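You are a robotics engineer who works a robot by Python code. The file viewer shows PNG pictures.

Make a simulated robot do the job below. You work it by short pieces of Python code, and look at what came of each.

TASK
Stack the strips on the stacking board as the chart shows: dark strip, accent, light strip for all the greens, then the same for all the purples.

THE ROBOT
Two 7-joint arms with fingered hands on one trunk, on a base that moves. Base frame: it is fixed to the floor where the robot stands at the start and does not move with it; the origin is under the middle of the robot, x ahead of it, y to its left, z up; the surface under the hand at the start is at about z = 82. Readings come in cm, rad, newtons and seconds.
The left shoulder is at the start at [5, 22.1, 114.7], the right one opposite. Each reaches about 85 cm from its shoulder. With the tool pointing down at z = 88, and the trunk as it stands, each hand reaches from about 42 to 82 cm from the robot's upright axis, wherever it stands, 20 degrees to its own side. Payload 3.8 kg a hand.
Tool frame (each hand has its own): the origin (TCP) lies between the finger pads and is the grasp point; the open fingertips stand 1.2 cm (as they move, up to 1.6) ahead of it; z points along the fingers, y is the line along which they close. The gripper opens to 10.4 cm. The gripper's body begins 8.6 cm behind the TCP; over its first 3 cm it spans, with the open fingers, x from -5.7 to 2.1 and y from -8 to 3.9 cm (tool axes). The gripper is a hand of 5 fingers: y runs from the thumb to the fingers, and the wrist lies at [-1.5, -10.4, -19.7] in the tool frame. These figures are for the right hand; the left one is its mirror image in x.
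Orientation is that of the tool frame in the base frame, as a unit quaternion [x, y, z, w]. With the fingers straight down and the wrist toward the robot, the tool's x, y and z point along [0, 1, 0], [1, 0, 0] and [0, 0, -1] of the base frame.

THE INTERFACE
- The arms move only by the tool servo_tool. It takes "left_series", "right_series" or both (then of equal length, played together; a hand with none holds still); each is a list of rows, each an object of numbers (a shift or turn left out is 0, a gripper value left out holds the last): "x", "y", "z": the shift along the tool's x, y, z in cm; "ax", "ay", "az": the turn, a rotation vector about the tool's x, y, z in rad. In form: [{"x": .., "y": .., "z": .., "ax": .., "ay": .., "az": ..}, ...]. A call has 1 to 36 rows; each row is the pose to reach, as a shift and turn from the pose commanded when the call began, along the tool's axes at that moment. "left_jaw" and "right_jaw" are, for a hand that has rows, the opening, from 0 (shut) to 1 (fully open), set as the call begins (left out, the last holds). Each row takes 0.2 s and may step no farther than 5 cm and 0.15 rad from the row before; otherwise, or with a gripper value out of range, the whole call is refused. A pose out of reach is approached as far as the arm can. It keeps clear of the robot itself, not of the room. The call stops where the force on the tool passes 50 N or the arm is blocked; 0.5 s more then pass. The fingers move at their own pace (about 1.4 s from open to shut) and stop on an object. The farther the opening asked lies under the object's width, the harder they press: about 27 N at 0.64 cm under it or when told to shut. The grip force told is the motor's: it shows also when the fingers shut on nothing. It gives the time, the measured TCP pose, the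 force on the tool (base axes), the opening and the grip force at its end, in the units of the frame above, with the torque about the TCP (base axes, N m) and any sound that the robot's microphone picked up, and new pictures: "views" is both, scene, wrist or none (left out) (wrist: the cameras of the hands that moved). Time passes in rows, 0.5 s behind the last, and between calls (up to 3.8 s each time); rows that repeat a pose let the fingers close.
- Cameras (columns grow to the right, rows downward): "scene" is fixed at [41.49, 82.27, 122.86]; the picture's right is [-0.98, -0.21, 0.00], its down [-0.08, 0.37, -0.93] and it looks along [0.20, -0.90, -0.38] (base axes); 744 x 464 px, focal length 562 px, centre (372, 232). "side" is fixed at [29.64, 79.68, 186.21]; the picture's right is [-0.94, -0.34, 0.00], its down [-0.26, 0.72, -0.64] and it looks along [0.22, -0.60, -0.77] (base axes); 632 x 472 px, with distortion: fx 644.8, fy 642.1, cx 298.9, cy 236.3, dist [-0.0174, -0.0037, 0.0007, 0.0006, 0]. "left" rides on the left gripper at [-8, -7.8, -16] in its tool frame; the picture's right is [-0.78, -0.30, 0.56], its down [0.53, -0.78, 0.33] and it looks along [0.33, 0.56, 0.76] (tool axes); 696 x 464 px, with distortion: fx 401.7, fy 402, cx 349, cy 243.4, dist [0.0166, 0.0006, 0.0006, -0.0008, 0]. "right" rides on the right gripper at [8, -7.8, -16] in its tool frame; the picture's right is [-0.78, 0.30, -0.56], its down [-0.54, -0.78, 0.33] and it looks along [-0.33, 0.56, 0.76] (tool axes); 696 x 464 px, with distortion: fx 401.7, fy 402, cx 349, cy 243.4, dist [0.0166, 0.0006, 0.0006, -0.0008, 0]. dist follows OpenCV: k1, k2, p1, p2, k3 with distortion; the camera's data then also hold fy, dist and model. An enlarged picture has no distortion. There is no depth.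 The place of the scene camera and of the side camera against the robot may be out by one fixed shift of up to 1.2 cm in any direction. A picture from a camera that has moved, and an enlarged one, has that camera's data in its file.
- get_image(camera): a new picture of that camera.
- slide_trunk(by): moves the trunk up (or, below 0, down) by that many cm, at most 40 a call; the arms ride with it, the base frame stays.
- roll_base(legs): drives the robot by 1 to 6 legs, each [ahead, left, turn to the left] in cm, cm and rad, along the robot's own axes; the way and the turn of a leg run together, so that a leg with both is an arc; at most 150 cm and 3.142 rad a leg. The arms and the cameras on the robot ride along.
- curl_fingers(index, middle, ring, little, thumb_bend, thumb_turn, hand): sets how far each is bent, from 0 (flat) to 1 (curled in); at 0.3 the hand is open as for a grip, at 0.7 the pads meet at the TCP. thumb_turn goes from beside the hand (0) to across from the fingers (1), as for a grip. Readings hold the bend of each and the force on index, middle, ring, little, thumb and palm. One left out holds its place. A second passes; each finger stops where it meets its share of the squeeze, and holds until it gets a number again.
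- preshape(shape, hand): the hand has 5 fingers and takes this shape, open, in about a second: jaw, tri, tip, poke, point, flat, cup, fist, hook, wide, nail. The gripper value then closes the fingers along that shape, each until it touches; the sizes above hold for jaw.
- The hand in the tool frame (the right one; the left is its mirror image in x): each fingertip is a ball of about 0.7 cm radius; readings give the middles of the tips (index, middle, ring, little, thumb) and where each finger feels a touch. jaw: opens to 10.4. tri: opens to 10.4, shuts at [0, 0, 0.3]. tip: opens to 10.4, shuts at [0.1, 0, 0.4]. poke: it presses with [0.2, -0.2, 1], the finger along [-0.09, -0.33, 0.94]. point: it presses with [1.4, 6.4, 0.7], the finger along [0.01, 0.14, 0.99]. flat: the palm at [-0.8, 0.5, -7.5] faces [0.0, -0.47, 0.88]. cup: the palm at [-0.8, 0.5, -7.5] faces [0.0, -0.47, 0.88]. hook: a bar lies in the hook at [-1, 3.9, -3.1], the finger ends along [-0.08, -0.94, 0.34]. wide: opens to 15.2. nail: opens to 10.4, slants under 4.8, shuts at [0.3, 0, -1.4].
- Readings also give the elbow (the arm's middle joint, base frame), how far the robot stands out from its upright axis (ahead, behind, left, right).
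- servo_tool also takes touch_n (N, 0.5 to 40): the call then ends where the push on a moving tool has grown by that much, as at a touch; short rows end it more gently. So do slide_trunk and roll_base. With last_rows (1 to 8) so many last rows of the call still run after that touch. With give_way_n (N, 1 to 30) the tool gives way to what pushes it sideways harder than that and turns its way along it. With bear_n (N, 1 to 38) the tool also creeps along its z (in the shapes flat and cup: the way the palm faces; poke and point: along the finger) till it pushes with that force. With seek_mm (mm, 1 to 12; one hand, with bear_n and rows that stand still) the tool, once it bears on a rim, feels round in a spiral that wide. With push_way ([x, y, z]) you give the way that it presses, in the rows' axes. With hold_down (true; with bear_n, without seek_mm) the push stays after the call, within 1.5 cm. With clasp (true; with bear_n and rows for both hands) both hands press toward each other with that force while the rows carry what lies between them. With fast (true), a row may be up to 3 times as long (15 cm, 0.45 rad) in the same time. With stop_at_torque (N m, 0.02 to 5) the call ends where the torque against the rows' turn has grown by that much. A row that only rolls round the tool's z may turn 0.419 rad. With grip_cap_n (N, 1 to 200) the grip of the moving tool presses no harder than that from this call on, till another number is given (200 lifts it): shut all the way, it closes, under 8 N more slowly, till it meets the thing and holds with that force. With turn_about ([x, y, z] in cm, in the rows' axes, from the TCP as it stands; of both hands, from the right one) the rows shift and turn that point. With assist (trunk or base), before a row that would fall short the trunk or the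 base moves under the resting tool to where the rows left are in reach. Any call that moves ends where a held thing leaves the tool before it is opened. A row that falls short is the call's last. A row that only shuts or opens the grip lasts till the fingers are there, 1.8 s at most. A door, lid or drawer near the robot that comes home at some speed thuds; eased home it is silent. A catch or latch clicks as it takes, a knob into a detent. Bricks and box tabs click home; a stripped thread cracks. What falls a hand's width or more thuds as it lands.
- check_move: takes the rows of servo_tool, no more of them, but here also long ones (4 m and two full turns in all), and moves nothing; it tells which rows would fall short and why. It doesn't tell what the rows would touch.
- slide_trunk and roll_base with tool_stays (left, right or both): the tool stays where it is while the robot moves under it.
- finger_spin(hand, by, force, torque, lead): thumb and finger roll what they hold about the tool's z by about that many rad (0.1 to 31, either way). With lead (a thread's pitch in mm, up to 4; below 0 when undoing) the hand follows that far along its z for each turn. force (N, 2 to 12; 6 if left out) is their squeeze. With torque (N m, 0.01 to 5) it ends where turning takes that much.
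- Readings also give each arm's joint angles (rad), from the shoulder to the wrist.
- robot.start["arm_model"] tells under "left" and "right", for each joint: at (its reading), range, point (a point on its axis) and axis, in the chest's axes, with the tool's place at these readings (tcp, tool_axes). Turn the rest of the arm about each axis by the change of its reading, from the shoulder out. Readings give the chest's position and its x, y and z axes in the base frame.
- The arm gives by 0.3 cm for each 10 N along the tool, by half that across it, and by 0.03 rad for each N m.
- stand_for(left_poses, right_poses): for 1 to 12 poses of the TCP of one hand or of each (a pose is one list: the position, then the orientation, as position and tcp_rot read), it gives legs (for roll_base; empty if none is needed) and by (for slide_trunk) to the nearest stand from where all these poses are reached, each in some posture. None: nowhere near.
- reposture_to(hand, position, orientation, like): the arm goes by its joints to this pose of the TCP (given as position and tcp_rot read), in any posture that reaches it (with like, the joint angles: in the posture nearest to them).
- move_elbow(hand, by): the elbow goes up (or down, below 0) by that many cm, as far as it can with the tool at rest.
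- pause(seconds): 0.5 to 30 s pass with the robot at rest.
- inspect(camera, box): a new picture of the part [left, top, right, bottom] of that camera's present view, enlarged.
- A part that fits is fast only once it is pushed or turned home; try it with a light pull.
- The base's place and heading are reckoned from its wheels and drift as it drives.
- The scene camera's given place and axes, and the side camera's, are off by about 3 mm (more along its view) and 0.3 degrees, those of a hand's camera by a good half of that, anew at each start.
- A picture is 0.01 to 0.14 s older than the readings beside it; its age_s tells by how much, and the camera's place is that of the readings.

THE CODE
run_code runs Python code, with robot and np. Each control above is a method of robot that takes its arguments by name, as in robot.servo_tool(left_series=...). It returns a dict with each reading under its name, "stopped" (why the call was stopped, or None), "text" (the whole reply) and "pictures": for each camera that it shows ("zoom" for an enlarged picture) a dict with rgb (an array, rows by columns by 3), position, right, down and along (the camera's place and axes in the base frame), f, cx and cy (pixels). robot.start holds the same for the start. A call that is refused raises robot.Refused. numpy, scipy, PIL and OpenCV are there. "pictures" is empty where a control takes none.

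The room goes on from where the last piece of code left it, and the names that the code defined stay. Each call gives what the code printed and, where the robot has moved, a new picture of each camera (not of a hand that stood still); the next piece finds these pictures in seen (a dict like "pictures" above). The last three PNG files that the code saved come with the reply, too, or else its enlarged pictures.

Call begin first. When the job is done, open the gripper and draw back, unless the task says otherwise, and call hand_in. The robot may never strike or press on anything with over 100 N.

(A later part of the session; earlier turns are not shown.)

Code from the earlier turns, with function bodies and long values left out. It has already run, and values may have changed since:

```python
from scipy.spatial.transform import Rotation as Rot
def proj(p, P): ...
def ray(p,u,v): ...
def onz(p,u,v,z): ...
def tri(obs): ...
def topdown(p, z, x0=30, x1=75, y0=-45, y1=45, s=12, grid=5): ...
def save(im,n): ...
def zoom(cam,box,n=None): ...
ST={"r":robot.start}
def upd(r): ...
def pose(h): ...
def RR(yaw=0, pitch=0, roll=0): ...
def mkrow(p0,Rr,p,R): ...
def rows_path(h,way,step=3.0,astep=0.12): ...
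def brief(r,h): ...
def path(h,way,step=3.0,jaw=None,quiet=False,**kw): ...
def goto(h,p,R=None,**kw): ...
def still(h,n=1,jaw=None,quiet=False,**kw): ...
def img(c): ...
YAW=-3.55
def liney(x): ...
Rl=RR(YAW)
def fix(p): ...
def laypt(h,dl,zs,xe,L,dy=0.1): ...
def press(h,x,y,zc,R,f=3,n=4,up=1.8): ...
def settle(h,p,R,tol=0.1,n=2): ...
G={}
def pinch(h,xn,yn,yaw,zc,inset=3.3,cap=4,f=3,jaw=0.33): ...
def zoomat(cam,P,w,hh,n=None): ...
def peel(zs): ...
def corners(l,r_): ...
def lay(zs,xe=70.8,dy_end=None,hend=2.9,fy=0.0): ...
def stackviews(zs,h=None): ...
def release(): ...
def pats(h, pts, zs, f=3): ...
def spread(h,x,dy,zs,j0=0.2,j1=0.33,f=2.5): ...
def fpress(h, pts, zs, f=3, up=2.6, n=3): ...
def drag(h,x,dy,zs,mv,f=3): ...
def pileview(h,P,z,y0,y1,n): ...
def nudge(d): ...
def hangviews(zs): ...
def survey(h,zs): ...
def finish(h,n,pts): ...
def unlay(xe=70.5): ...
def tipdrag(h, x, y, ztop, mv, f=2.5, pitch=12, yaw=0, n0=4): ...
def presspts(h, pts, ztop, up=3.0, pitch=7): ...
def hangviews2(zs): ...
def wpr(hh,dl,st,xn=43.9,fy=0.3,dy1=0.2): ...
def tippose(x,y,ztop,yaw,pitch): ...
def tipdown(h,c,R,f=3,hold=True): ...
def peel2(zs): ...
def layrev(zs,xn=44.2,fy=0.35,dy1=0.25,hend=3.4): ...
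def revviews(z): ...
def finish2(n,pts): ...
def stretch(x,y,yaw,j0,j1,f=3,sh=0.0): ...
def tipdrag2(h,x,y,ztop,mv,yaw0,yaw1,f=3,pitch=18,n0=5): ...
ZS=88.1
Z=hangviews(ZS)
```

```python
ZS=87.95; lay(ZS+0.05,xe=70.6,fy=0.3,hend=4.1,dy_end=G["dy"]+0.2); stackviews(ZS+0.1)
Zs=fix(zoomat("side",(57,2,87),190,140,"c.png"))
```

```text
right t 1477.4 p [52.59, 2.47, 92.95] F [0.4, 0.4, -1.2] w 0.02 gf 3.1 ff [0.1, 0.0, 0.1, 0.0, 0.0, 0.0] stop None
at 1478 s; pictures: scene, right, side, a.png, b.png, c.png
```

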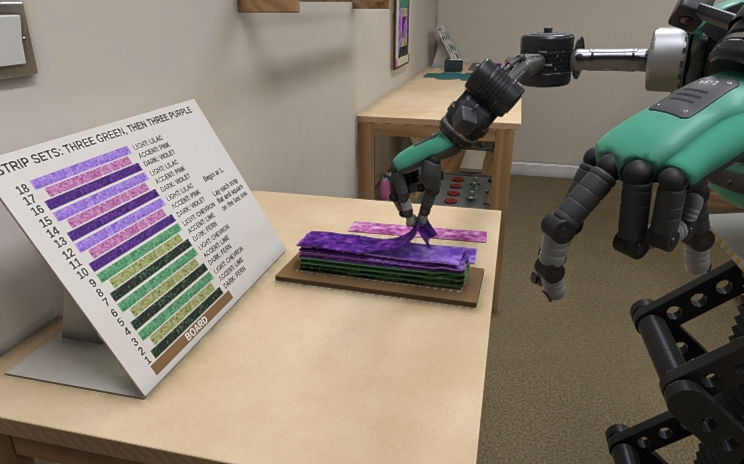

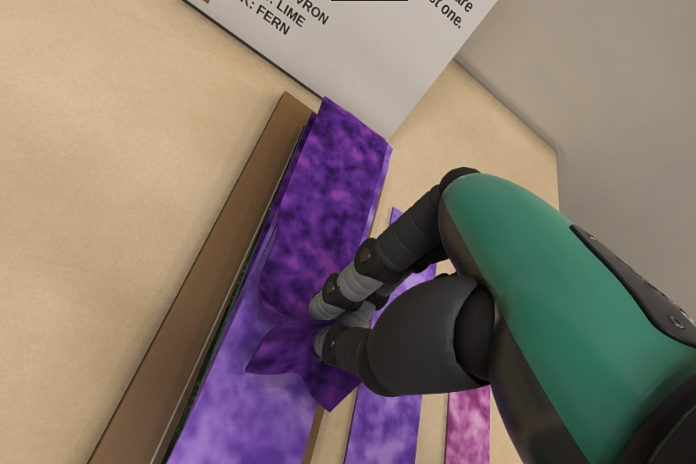

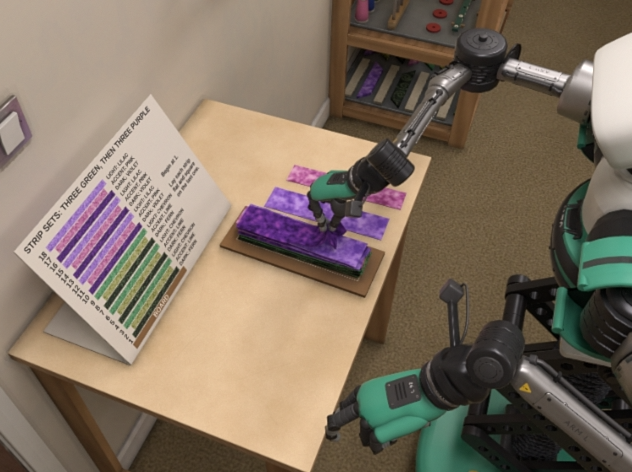

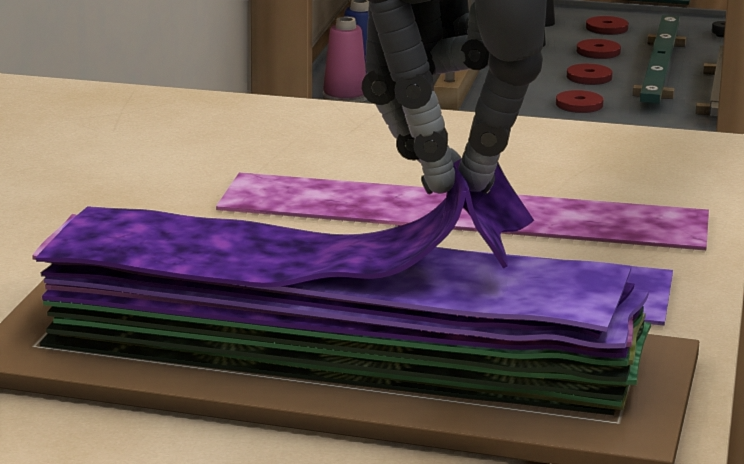

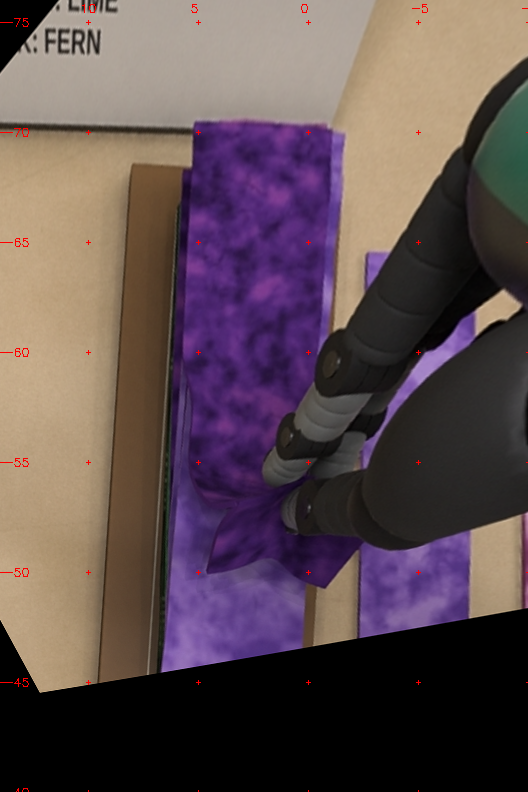

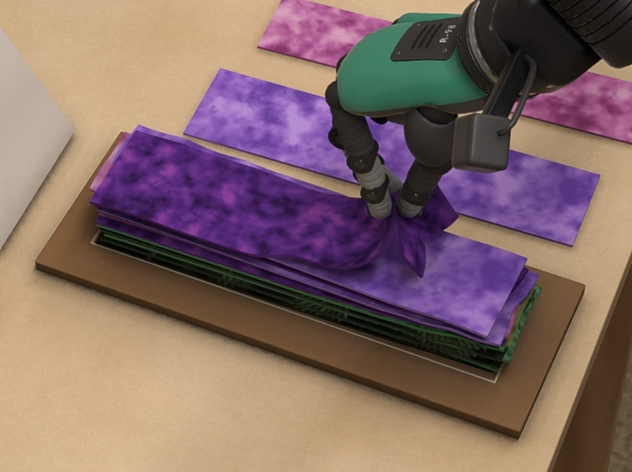

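```python
unlay()
lay(ZS+0.05,xe=70.75,fy=-0.2,hend=4.1,dy_end=G["dy"]-0.05); stackviews(ZS+0.1)
Zs=fix(zoomat("side",(57,2,87),190,140,"c.png"))
```

```text
right t 1501.0 p [52.53, 2.19, 92.98] F [0.2, 0.3, 0.3] w 0.02 gf 2.9 ff [0.0, 0.0, 0.0, 0.0, 0.0, 0.0] stop None
at 1502 s; pictures: scene, right, side, a.png, b.png, c.png
```

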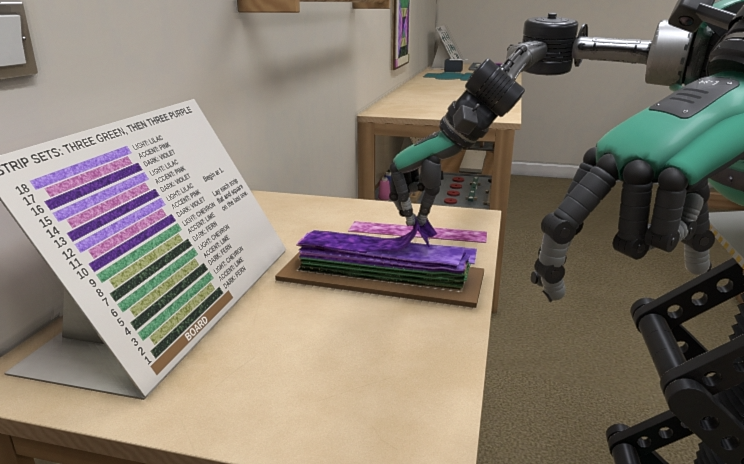

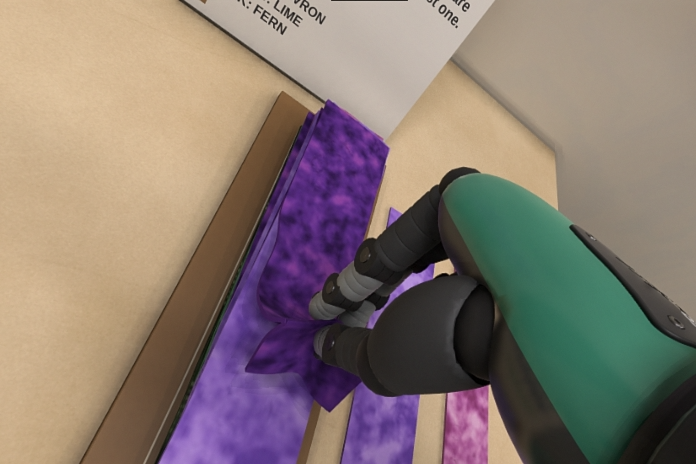

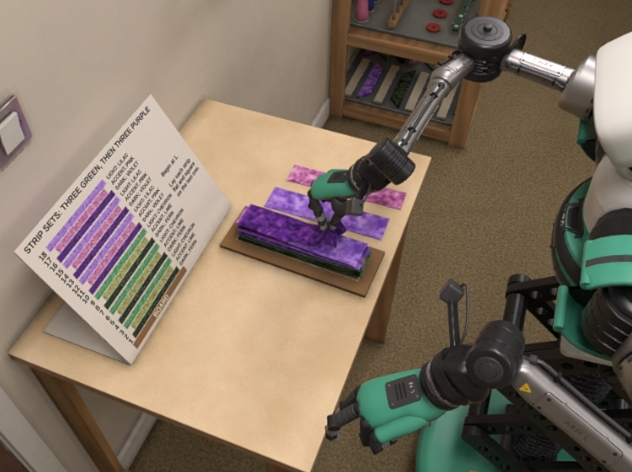

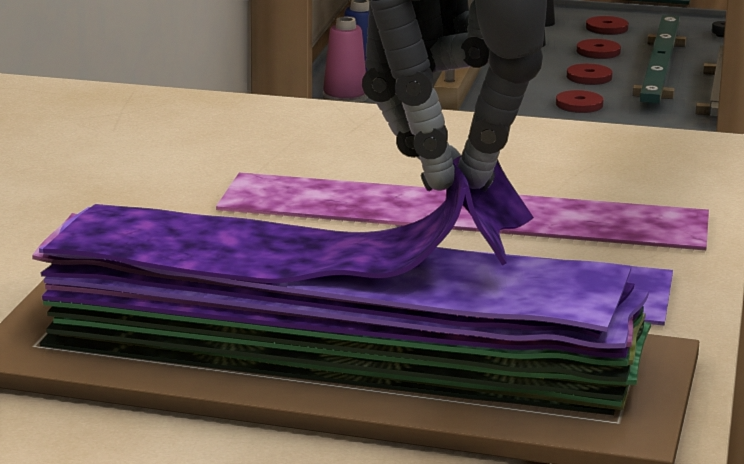

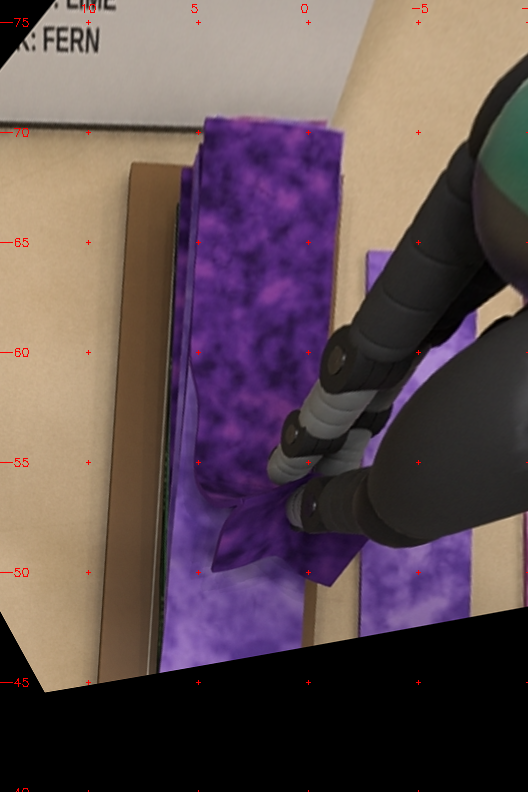

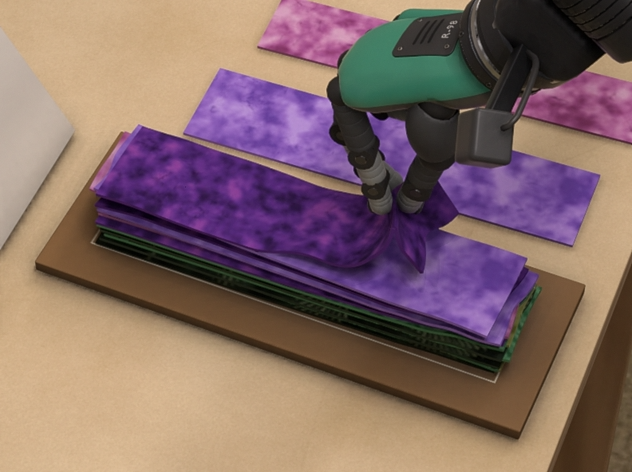

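```python
p,R=pose("right"); goto("right",p+[-0.9,0.05,-0.6],Rot.from_euler("y",15,degrees=True)*R,step=0.2)
zoomat("scene",(56,2,ZS+1),210,130,"d.png")
release(); Z=revviews(88.2)
```

```text
right t 1505.4 p [51.8, 2.19, 92.41] F [-0.2, 0.1, 0.8] w 0.02 gf 3.0 ff [0.1, 0.0, 0.1, 0.1, 0.0, 0.0] stop None
right t 1507.7 p [51.81, 2.2, 92.42] F [0.7, 0.3, 0.1] w 3.41 gf 0.0 ff [0.0, 0.0, 0.0, 0.1, 0.0, 0.0] stop None
at 1509 s; pictures: scene, right, side, a.png, b.png, c.png
```

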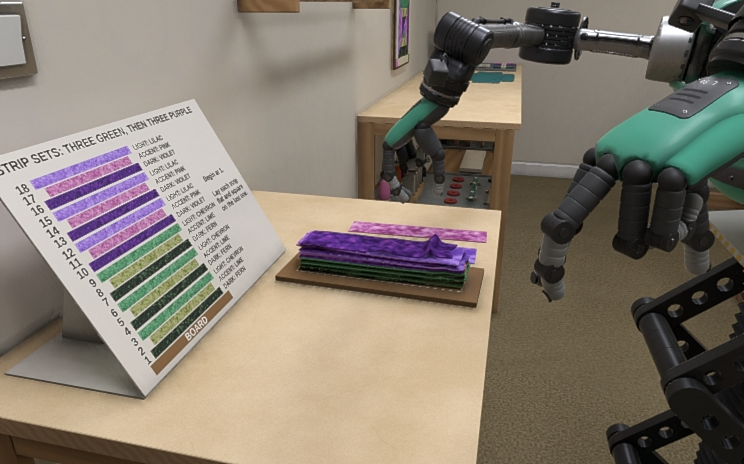

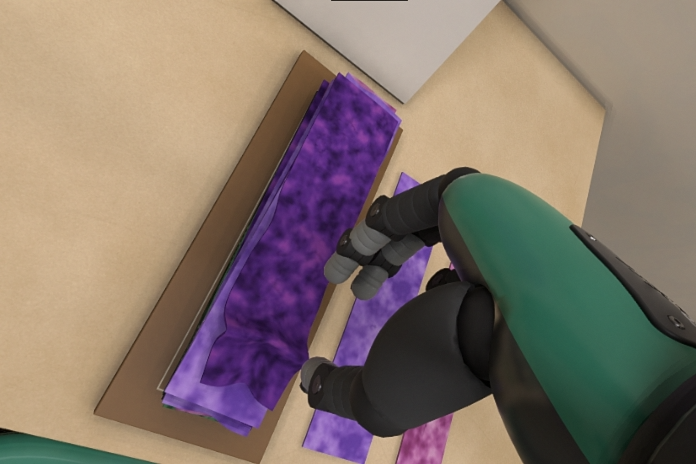

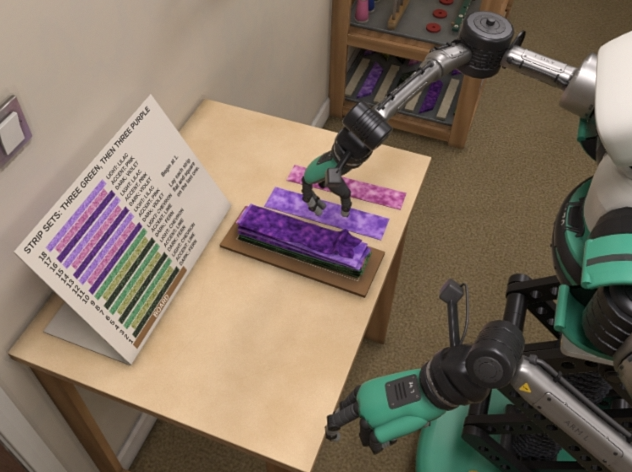

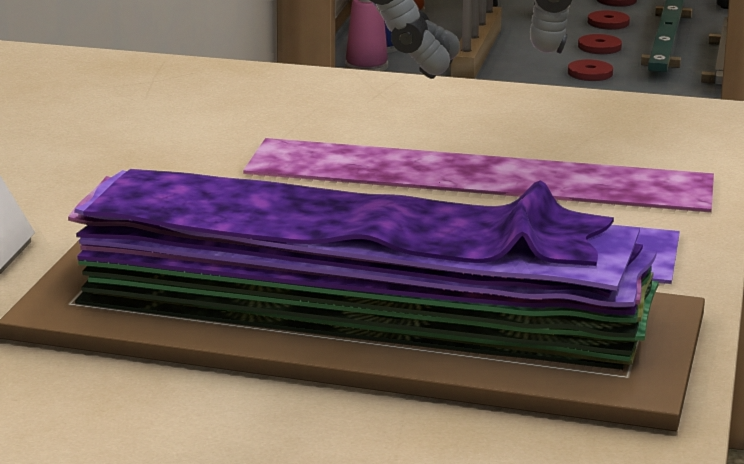

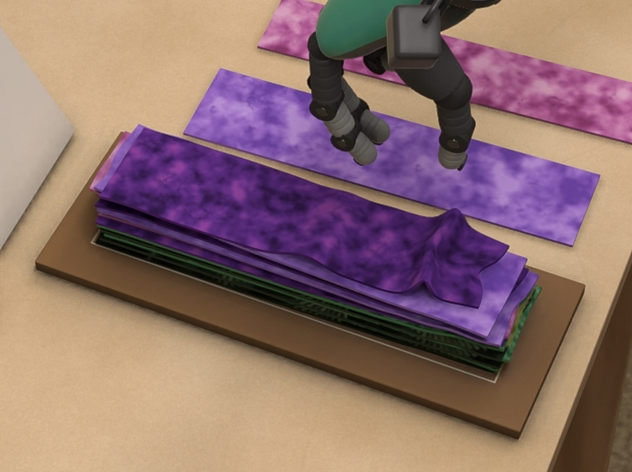

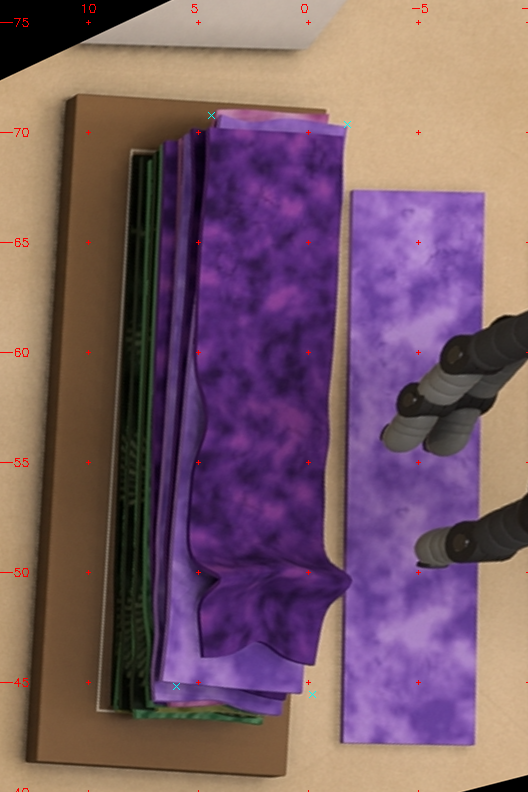

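```python
p,_=pose("right"); goto("right",p+[0,0,1],Rl,quiet=True)
finish("right",16,((56.3,1.3),(50.0,0.1),(49.0,0.1),(48.7,-1.4),(48.7,1.7),(46.2,0.1)))
```

```text
right t 1516.1 p [50.45, 3.78, 88.07] F [1.1, 0.4, 2.1] w 10.41 gf 0.2 ff [0.1, 0.1, 0.1, 0.1, 0.0, 0.0] stop None
right t 1521.1 p [44.25, 2.72, 88.02] F [1.5, 0.2, 3.0] w 10.02 gf 0.1 ff [0.0, 0.0, 0.0, 0.0, 0.0, 0.0] stop None
right t 1525.7 p [43.22, 2.93, 88.12] F [-0.4, -0.7, 1.9] w 10.13 gf 0.1 ff [0.0, 0.1, 0.0, 0.0, 0.0, 0.0] stop None
right t 1529.8 p [42.88, 1.43, 88.29] F [-0.7, -0.8, 2.7] w 10.42 gf 0.1 ff [0.0, 0.0, 0.0, 0.0, 0.1, 0.0] stop None
right t 1534.4 p [43.04, 4.35, 88.2] F [0.0, 2.2, 2.5] w 10.42 gf 0.0 ff [0.0, 0.0, 0.0, 0.1, 0.0, 0.0] stop None
right t 1539.0 p [40.36, 3.1, 88.32] F [-0.7, 0.2, 3.4] w 10.38 gf 0.0 ff [0.1, 0.0, 0.1, 0.0, 0.1, 0.0] stop None
at 1544 s; pictures: scene, right, side, b.png, a.png, c.png
```

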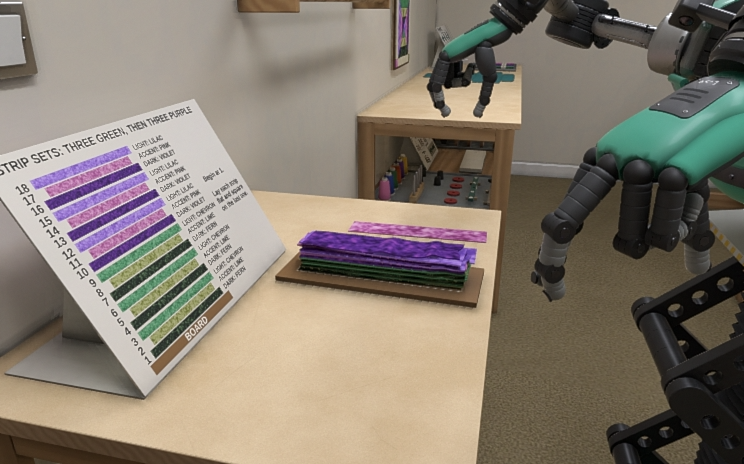

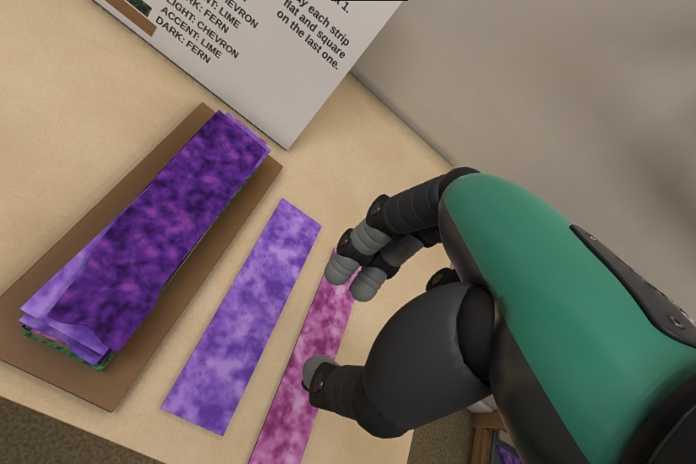

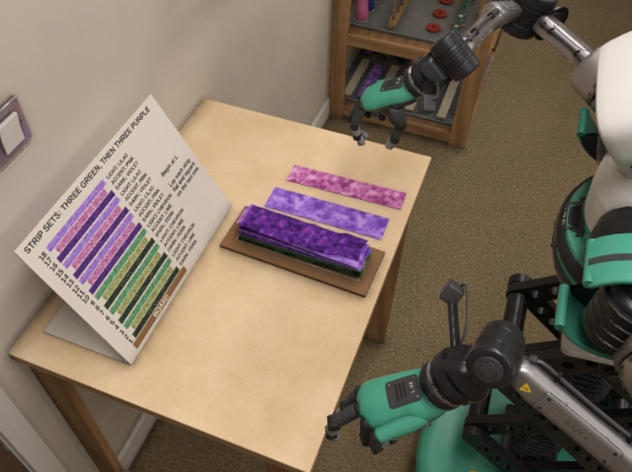

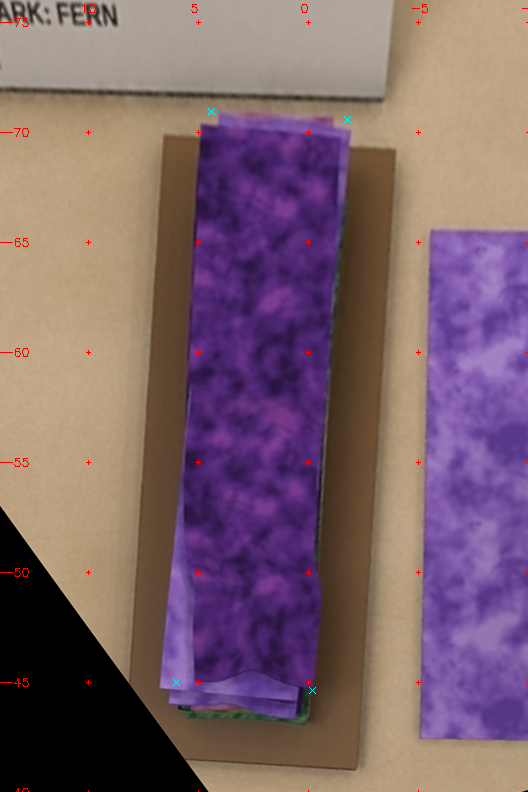

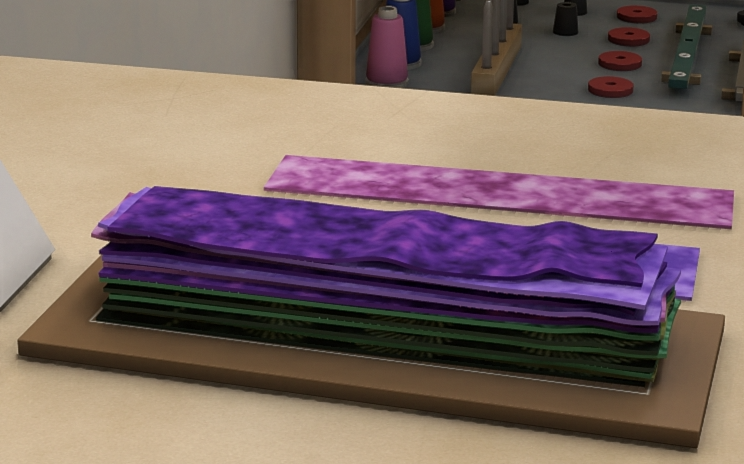

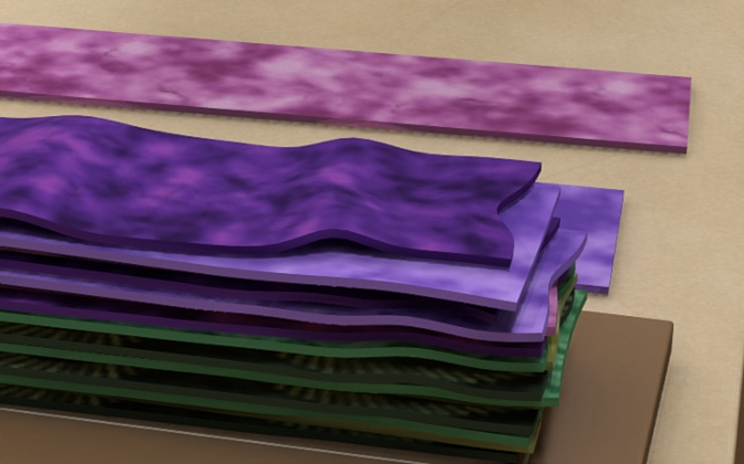

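```python
finish("right",16,((56.5,-1.2),(47.0,-1.15),(45.7,-1.2),(45.6,-0.5),(49.2,1.3)))
```

```text
right t 1551.5 p [50.75, 0.93, 88.07] F [0.6, 0.8, 1.3] w 10.39 gf 0.1 ff [0.1, 0.0, 0.0, 0.1, 0.0, 0.1] stop None
right t 1556.5 p [41.36, 1.62, 88.01] F [-0.7, 0.2, 1.9] w 10.17 gf 0.0 ff [0.0, 0.0, 0.0, 0.1, 0.0, 0.0] stop None
right t 1560.8 p [39.98, 1.72, 88.01] F [0.1, -0.2, 1.3] w 9.92 gf 0.0 ff [0.0, 0.0, 0.0, 0.1, 0.0, 0.1] stop None
right t 1565.5 p [39.8, 2.53, 87.99] F [0.2, -0.3, 2.0] w 10.15 gf 0.1 ff [0.1, 0.0, 0.0, 0.1, 0.1, 0.1] stop None
right t 1570.3 p [43.45, 4.14, 88.11] F [-0.5, -0.3, 2.7] w 10.19 gf 0.1 ff [0.0, 0.1, 0.0, 0.1, 0.0, 0.1] stop None
at 1575 s; pictures: scene, right, side, b.png, a.png, c.png
```

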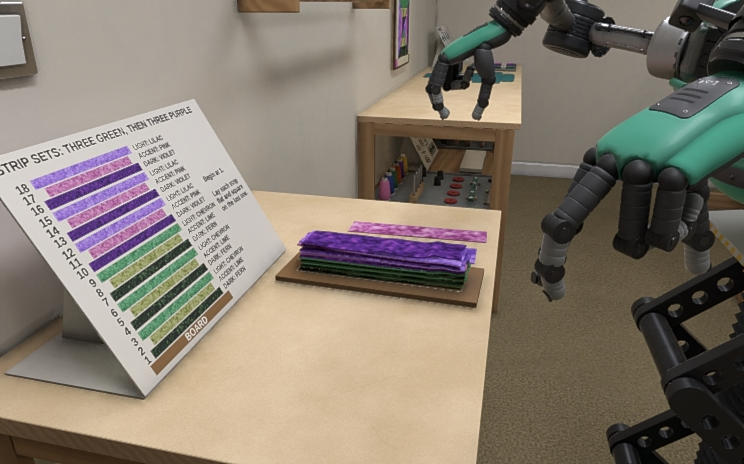

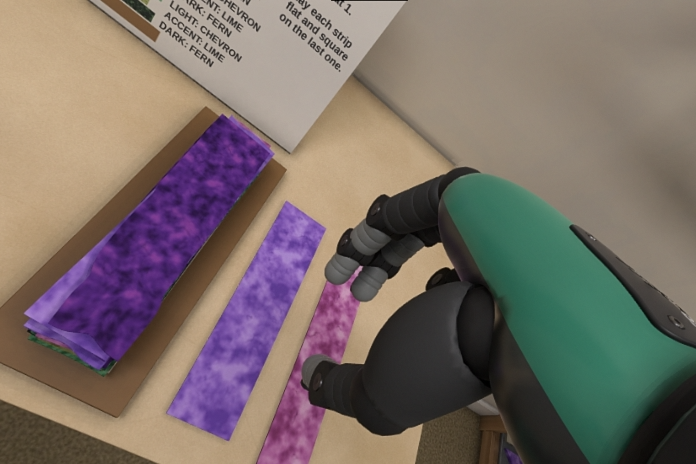

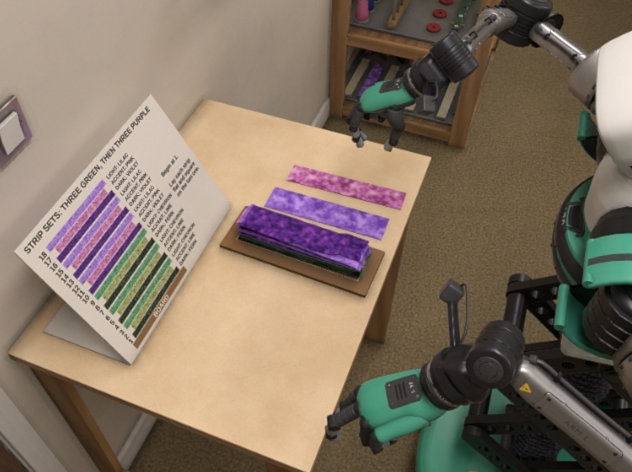

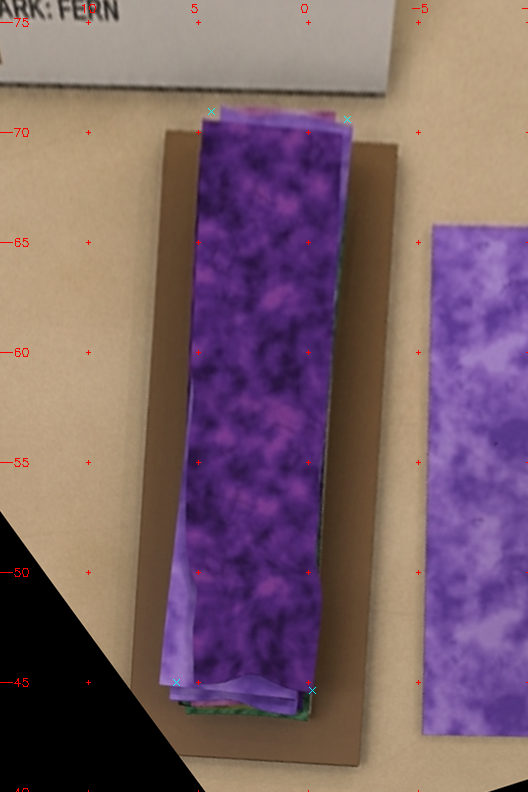

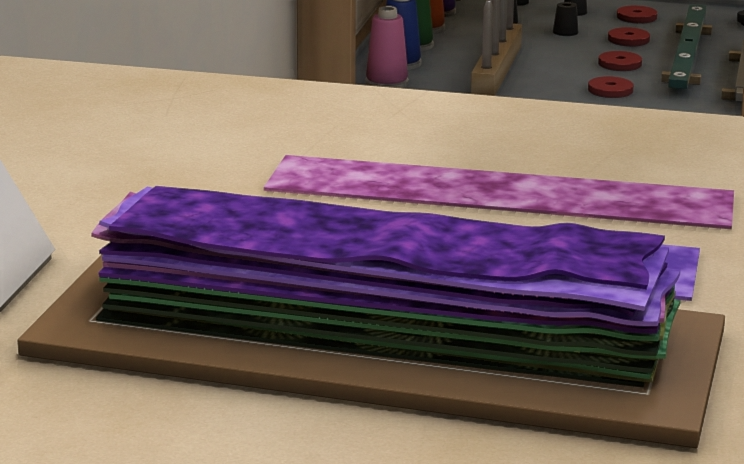

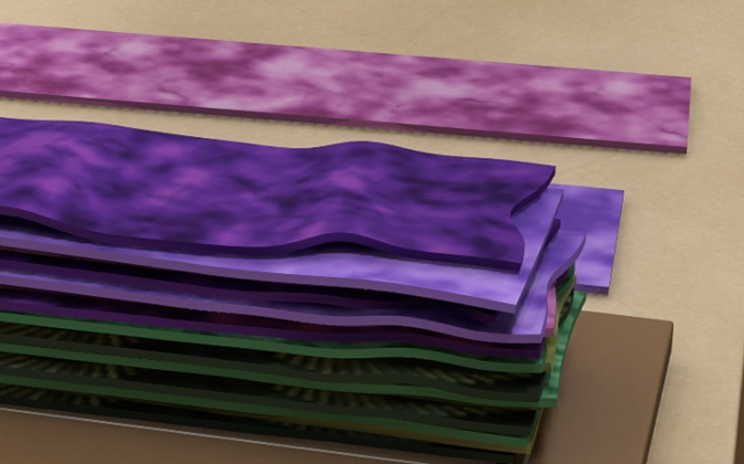

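```python
Z={}
Z["a"]=fix(zoomat("scene",(47,2.5,87.5),90,60,"a.png"))
Z["b"]=fix(zoomat("side",(47,2.5,87.5),80,60,"b.png"))
Z["c"]=zoom("right",[10,260,190,380],"c.png")
```

```text
at 1578 s; pictures: a.png, b.png, c.png
```

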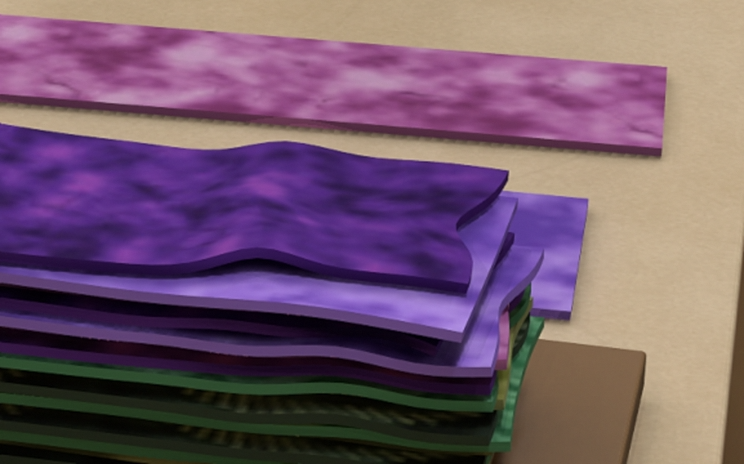

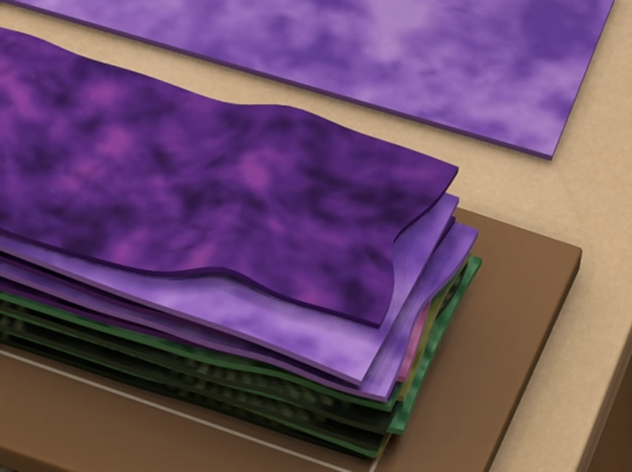

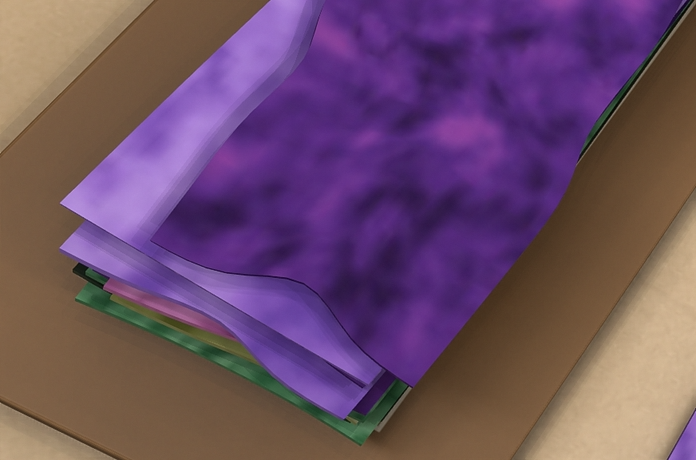

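```python
for n,(a,b,c) in dict(vL=((469,283),(380,324),(153,240)),vM=((457,228),(394,240),(303,284)),vR=((508,171),(458,168),(415,387)),
  lL=((463,333),(361,383),(61,204)),lR=((517,198),(457,197),(385,370)),l12L=((492,368),(386,396),(60,249)),l12R=((542,248),(476,227),(347,418))).items():
    print(n,tri([(Z["a"],*a),(Z["b"],*b),(Z["c"],*c)]))
print(liney(45))
```

```text
vL (array([44.92,  5.06, 88.  ]), [array([ 3.4, -5.5]), array([-5.8,  4.9]), array([2.7, 4.3])])
vM (array([45.33,  2.48, 88.01]), [array([ 3.7, -6.4]), array([-5.6,  6.5]), array([4.2, 3.7])])
vR (array([44.49, -0.27, 88.11]), [array([ 4.6, -4.2]), array([-5.7,  4.5]), array([3.4, 2.9])])
lL (array([44.89,  6.71, 87.69]), [array([ 4.2, -4.9]), array([-5.7,  4.2]), array([2.7, 3.7])])
lR (array([44.38,  0.38, 87.82]), [array([-1.7, -5.2]), array([-8.6,  2.8]), array([-3.9, 12.6])])
l12L (array([44.31,  6.33, 86.88]), [array([ 4.3, -6.7]), array([-6.1,  6.2]), array([4.2, 4. ])])
l12R (array([43.69,  0.43, 86.81]), [array([ 4.2, -5.8]), array([-5.1,  6.5]), array([5. , 2.4])])
2.654094032321455
at 1578 s; pictures: none, as the robot has not moved
```

```python
def tippos(h,i=0):
    p,R=pose(h); return p+R.apply(np.array(ST["r"][h+"_fingertips"])[i])
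R=RR(YAW,8)
goto("right",(42,-4,94),R,jaw=1.0,quiet=True); still("right",3,jaw=1.0,quiet=True)
T=np.array(ST["r"]["right_fingertips"])[0]; print(T)
def at(P): return np.array(P)-R.apply(T)
path("right",[(at((47.2,-2.4,91)),R,1.5),(at((47.2,-2.2,88.05)),R,0.6)],quiet=True); still("right",2,quiet=True)
print(tippos("right"))
e=np.array([47.2,-2.2,88.05])-tippos("right")
path("right",[(at(np.array([47.2,-0.45,88.05])+e),R,0.15)]); print(tippos("right"))
zoomat("scene",(47,2.5,87.5),90,60,"d.png")
path("right",[(at(np.array([47.2,-2.2,88.05])+e),R,0.3),(at((47.2,-3,93)),R,1.5)],quiet=True)
zc=survey("right",88.0)
zoomat("side",(47,2.5,87.5),80,60,"c.png")
```

```text
[0.98 5.84 0.31]
[47.15 -2.46 87.89]
right t 1587.7 p [41.71, -0.9, 89.16] F [-0.1, 0.5, -0.2] w 9.79 gf 0.0 ff [0.1, 0.0, 0.1, 0.0, 0.0, 0.0] stop None
[47.5  -0.28 88.04]
at 1594 s; pictures: scene, side, b.png, a.png, c.png
```

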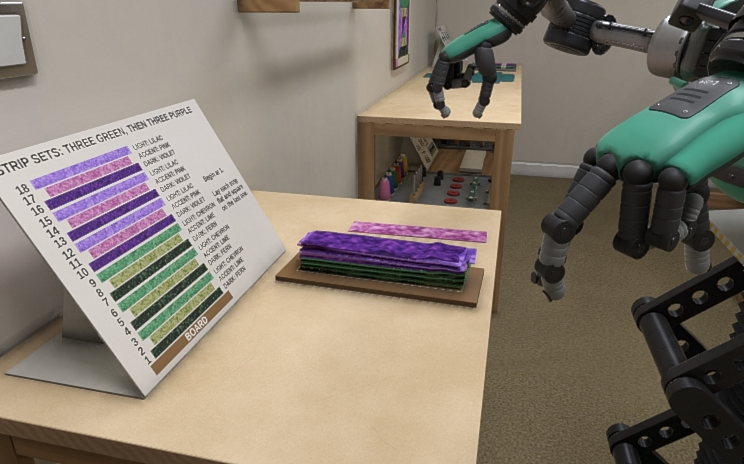

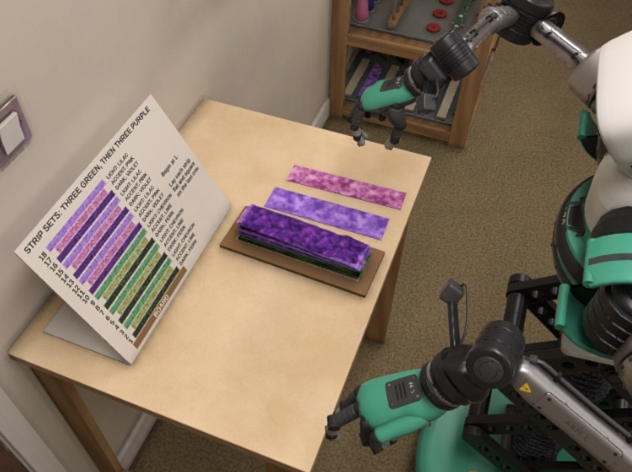

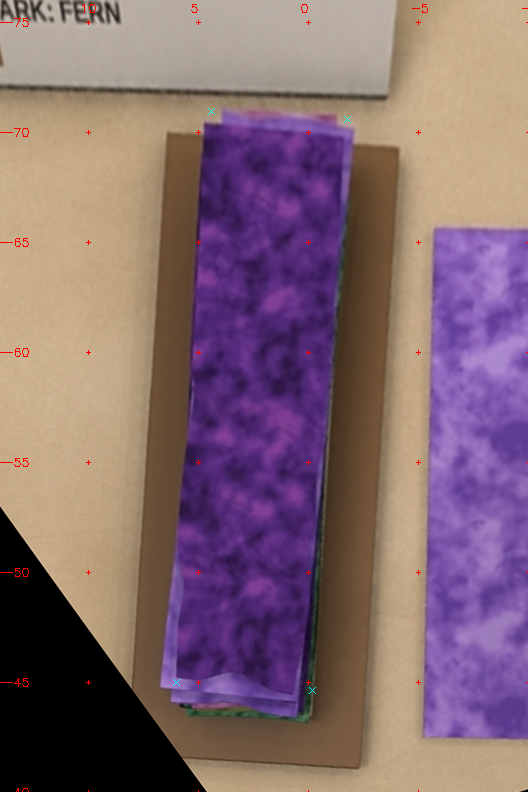

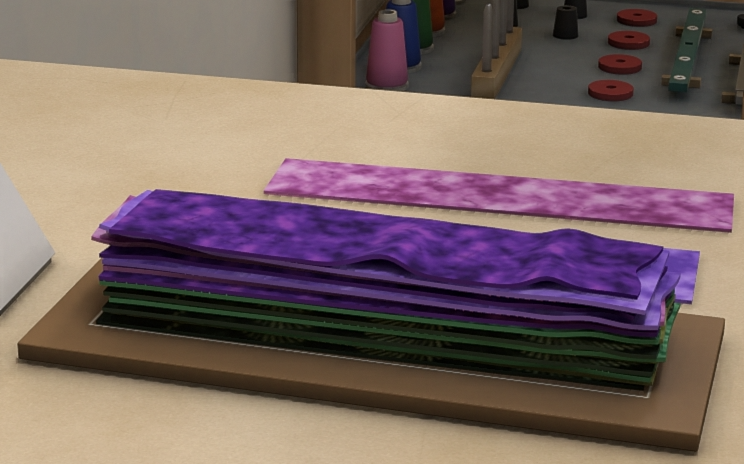

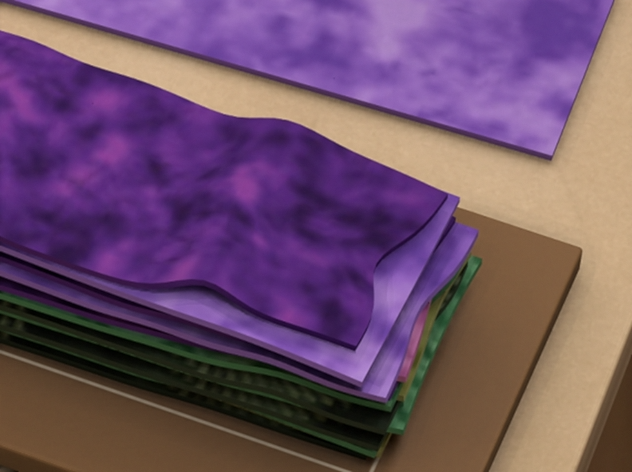

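```python
pinch("right",41.4,-18.7,0.0,83.4,inset=3.1,cap=3,f=2.5)
zoomat("scene",(48,-19,84),130,85,"a.png"); zoom("right",[200,200,500,400],"b.png")
```

```text
right t 1601.2 p [44.53, -18.74, 83.27] F [0.1, -0.6, 2.1] w 3.41 gf 0.0 ff [0.1, 0.0, 0.1, 0.1, 0.0, 0.0] stop None
right t 1603.7 p [44.47, -18.87, 83.51] F [-0.4, -1.7, 3.2] w 0.02 gf 3.1 ff [0.1, 0.0, 0.0, 0.0, 0.0, 0.1] stop None
inset 3.07 dy -0.17 [[0.96, 0.21, 0.48], [-0.85, 0.43, 0.51], [-2.47, -0.55, -6.0], [-3.67, -0.73, -6.64], [0.05, -1.29, 0.47]]
right t 1605.6 p [44.87, -18.73, 87.43] F [0.3, -0.5, -0.2] w 0.02 gf 3.0 ff [0.0, 0.0, 0.0, 0.0, 0.0, 0.0] stop None
at 1606 s; pictures: scene, right, side, a.png, b.png
```

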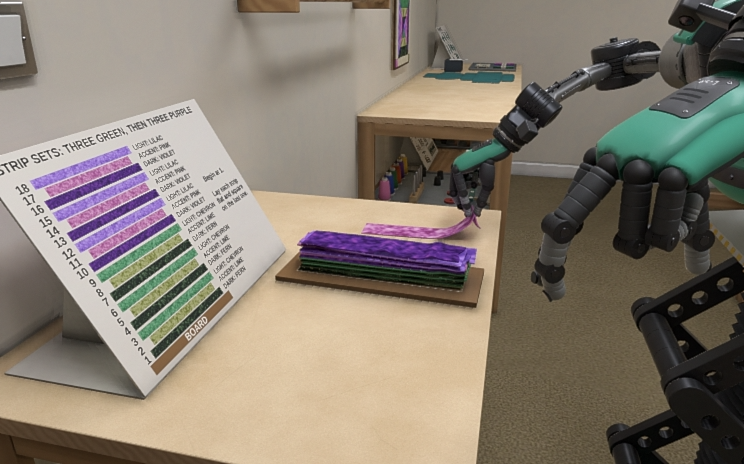

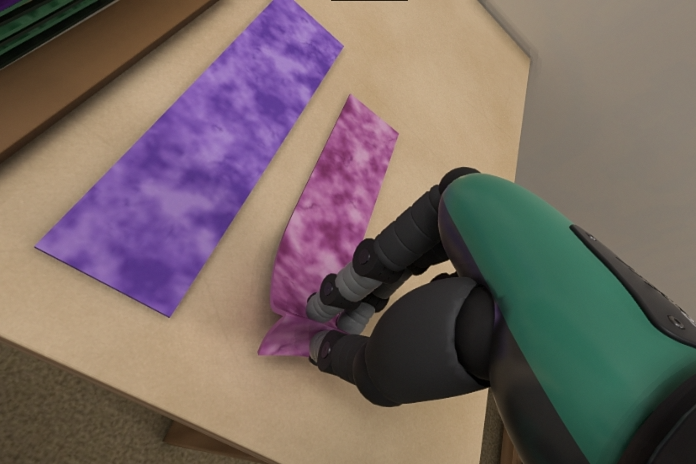

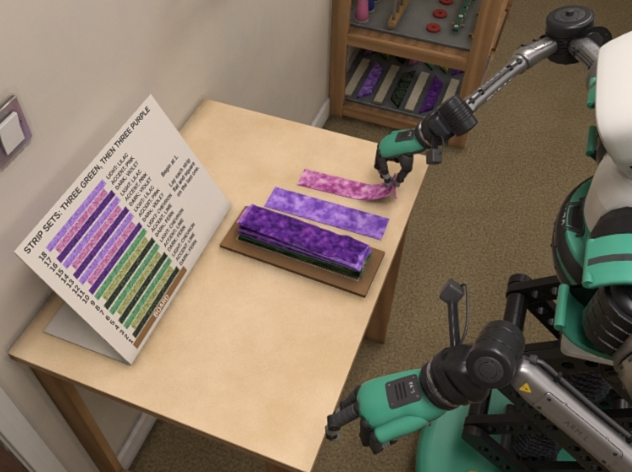

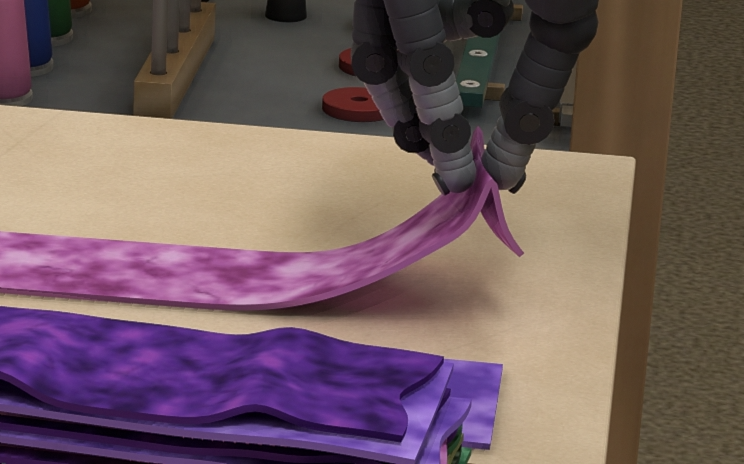

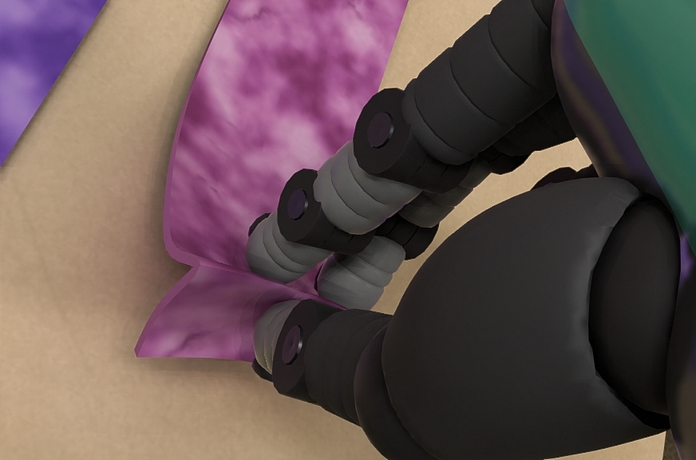

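```python
ZS=88.15; peel(ZS); upd(robot.pause(seconds=3)); Z=hangviews(ZS)
```

```text
right t 1620.1 p [70.42, 1.13, 113.93] F [-0.6, 0.0, -0.9] w 0.02 gf 2.6 ff [0.0, 0.0, 0.0, 0.0, 0.0, 0.0] stop None
at 1624 s; pictures: scene, right, side, a.png, b.png, c.png
```

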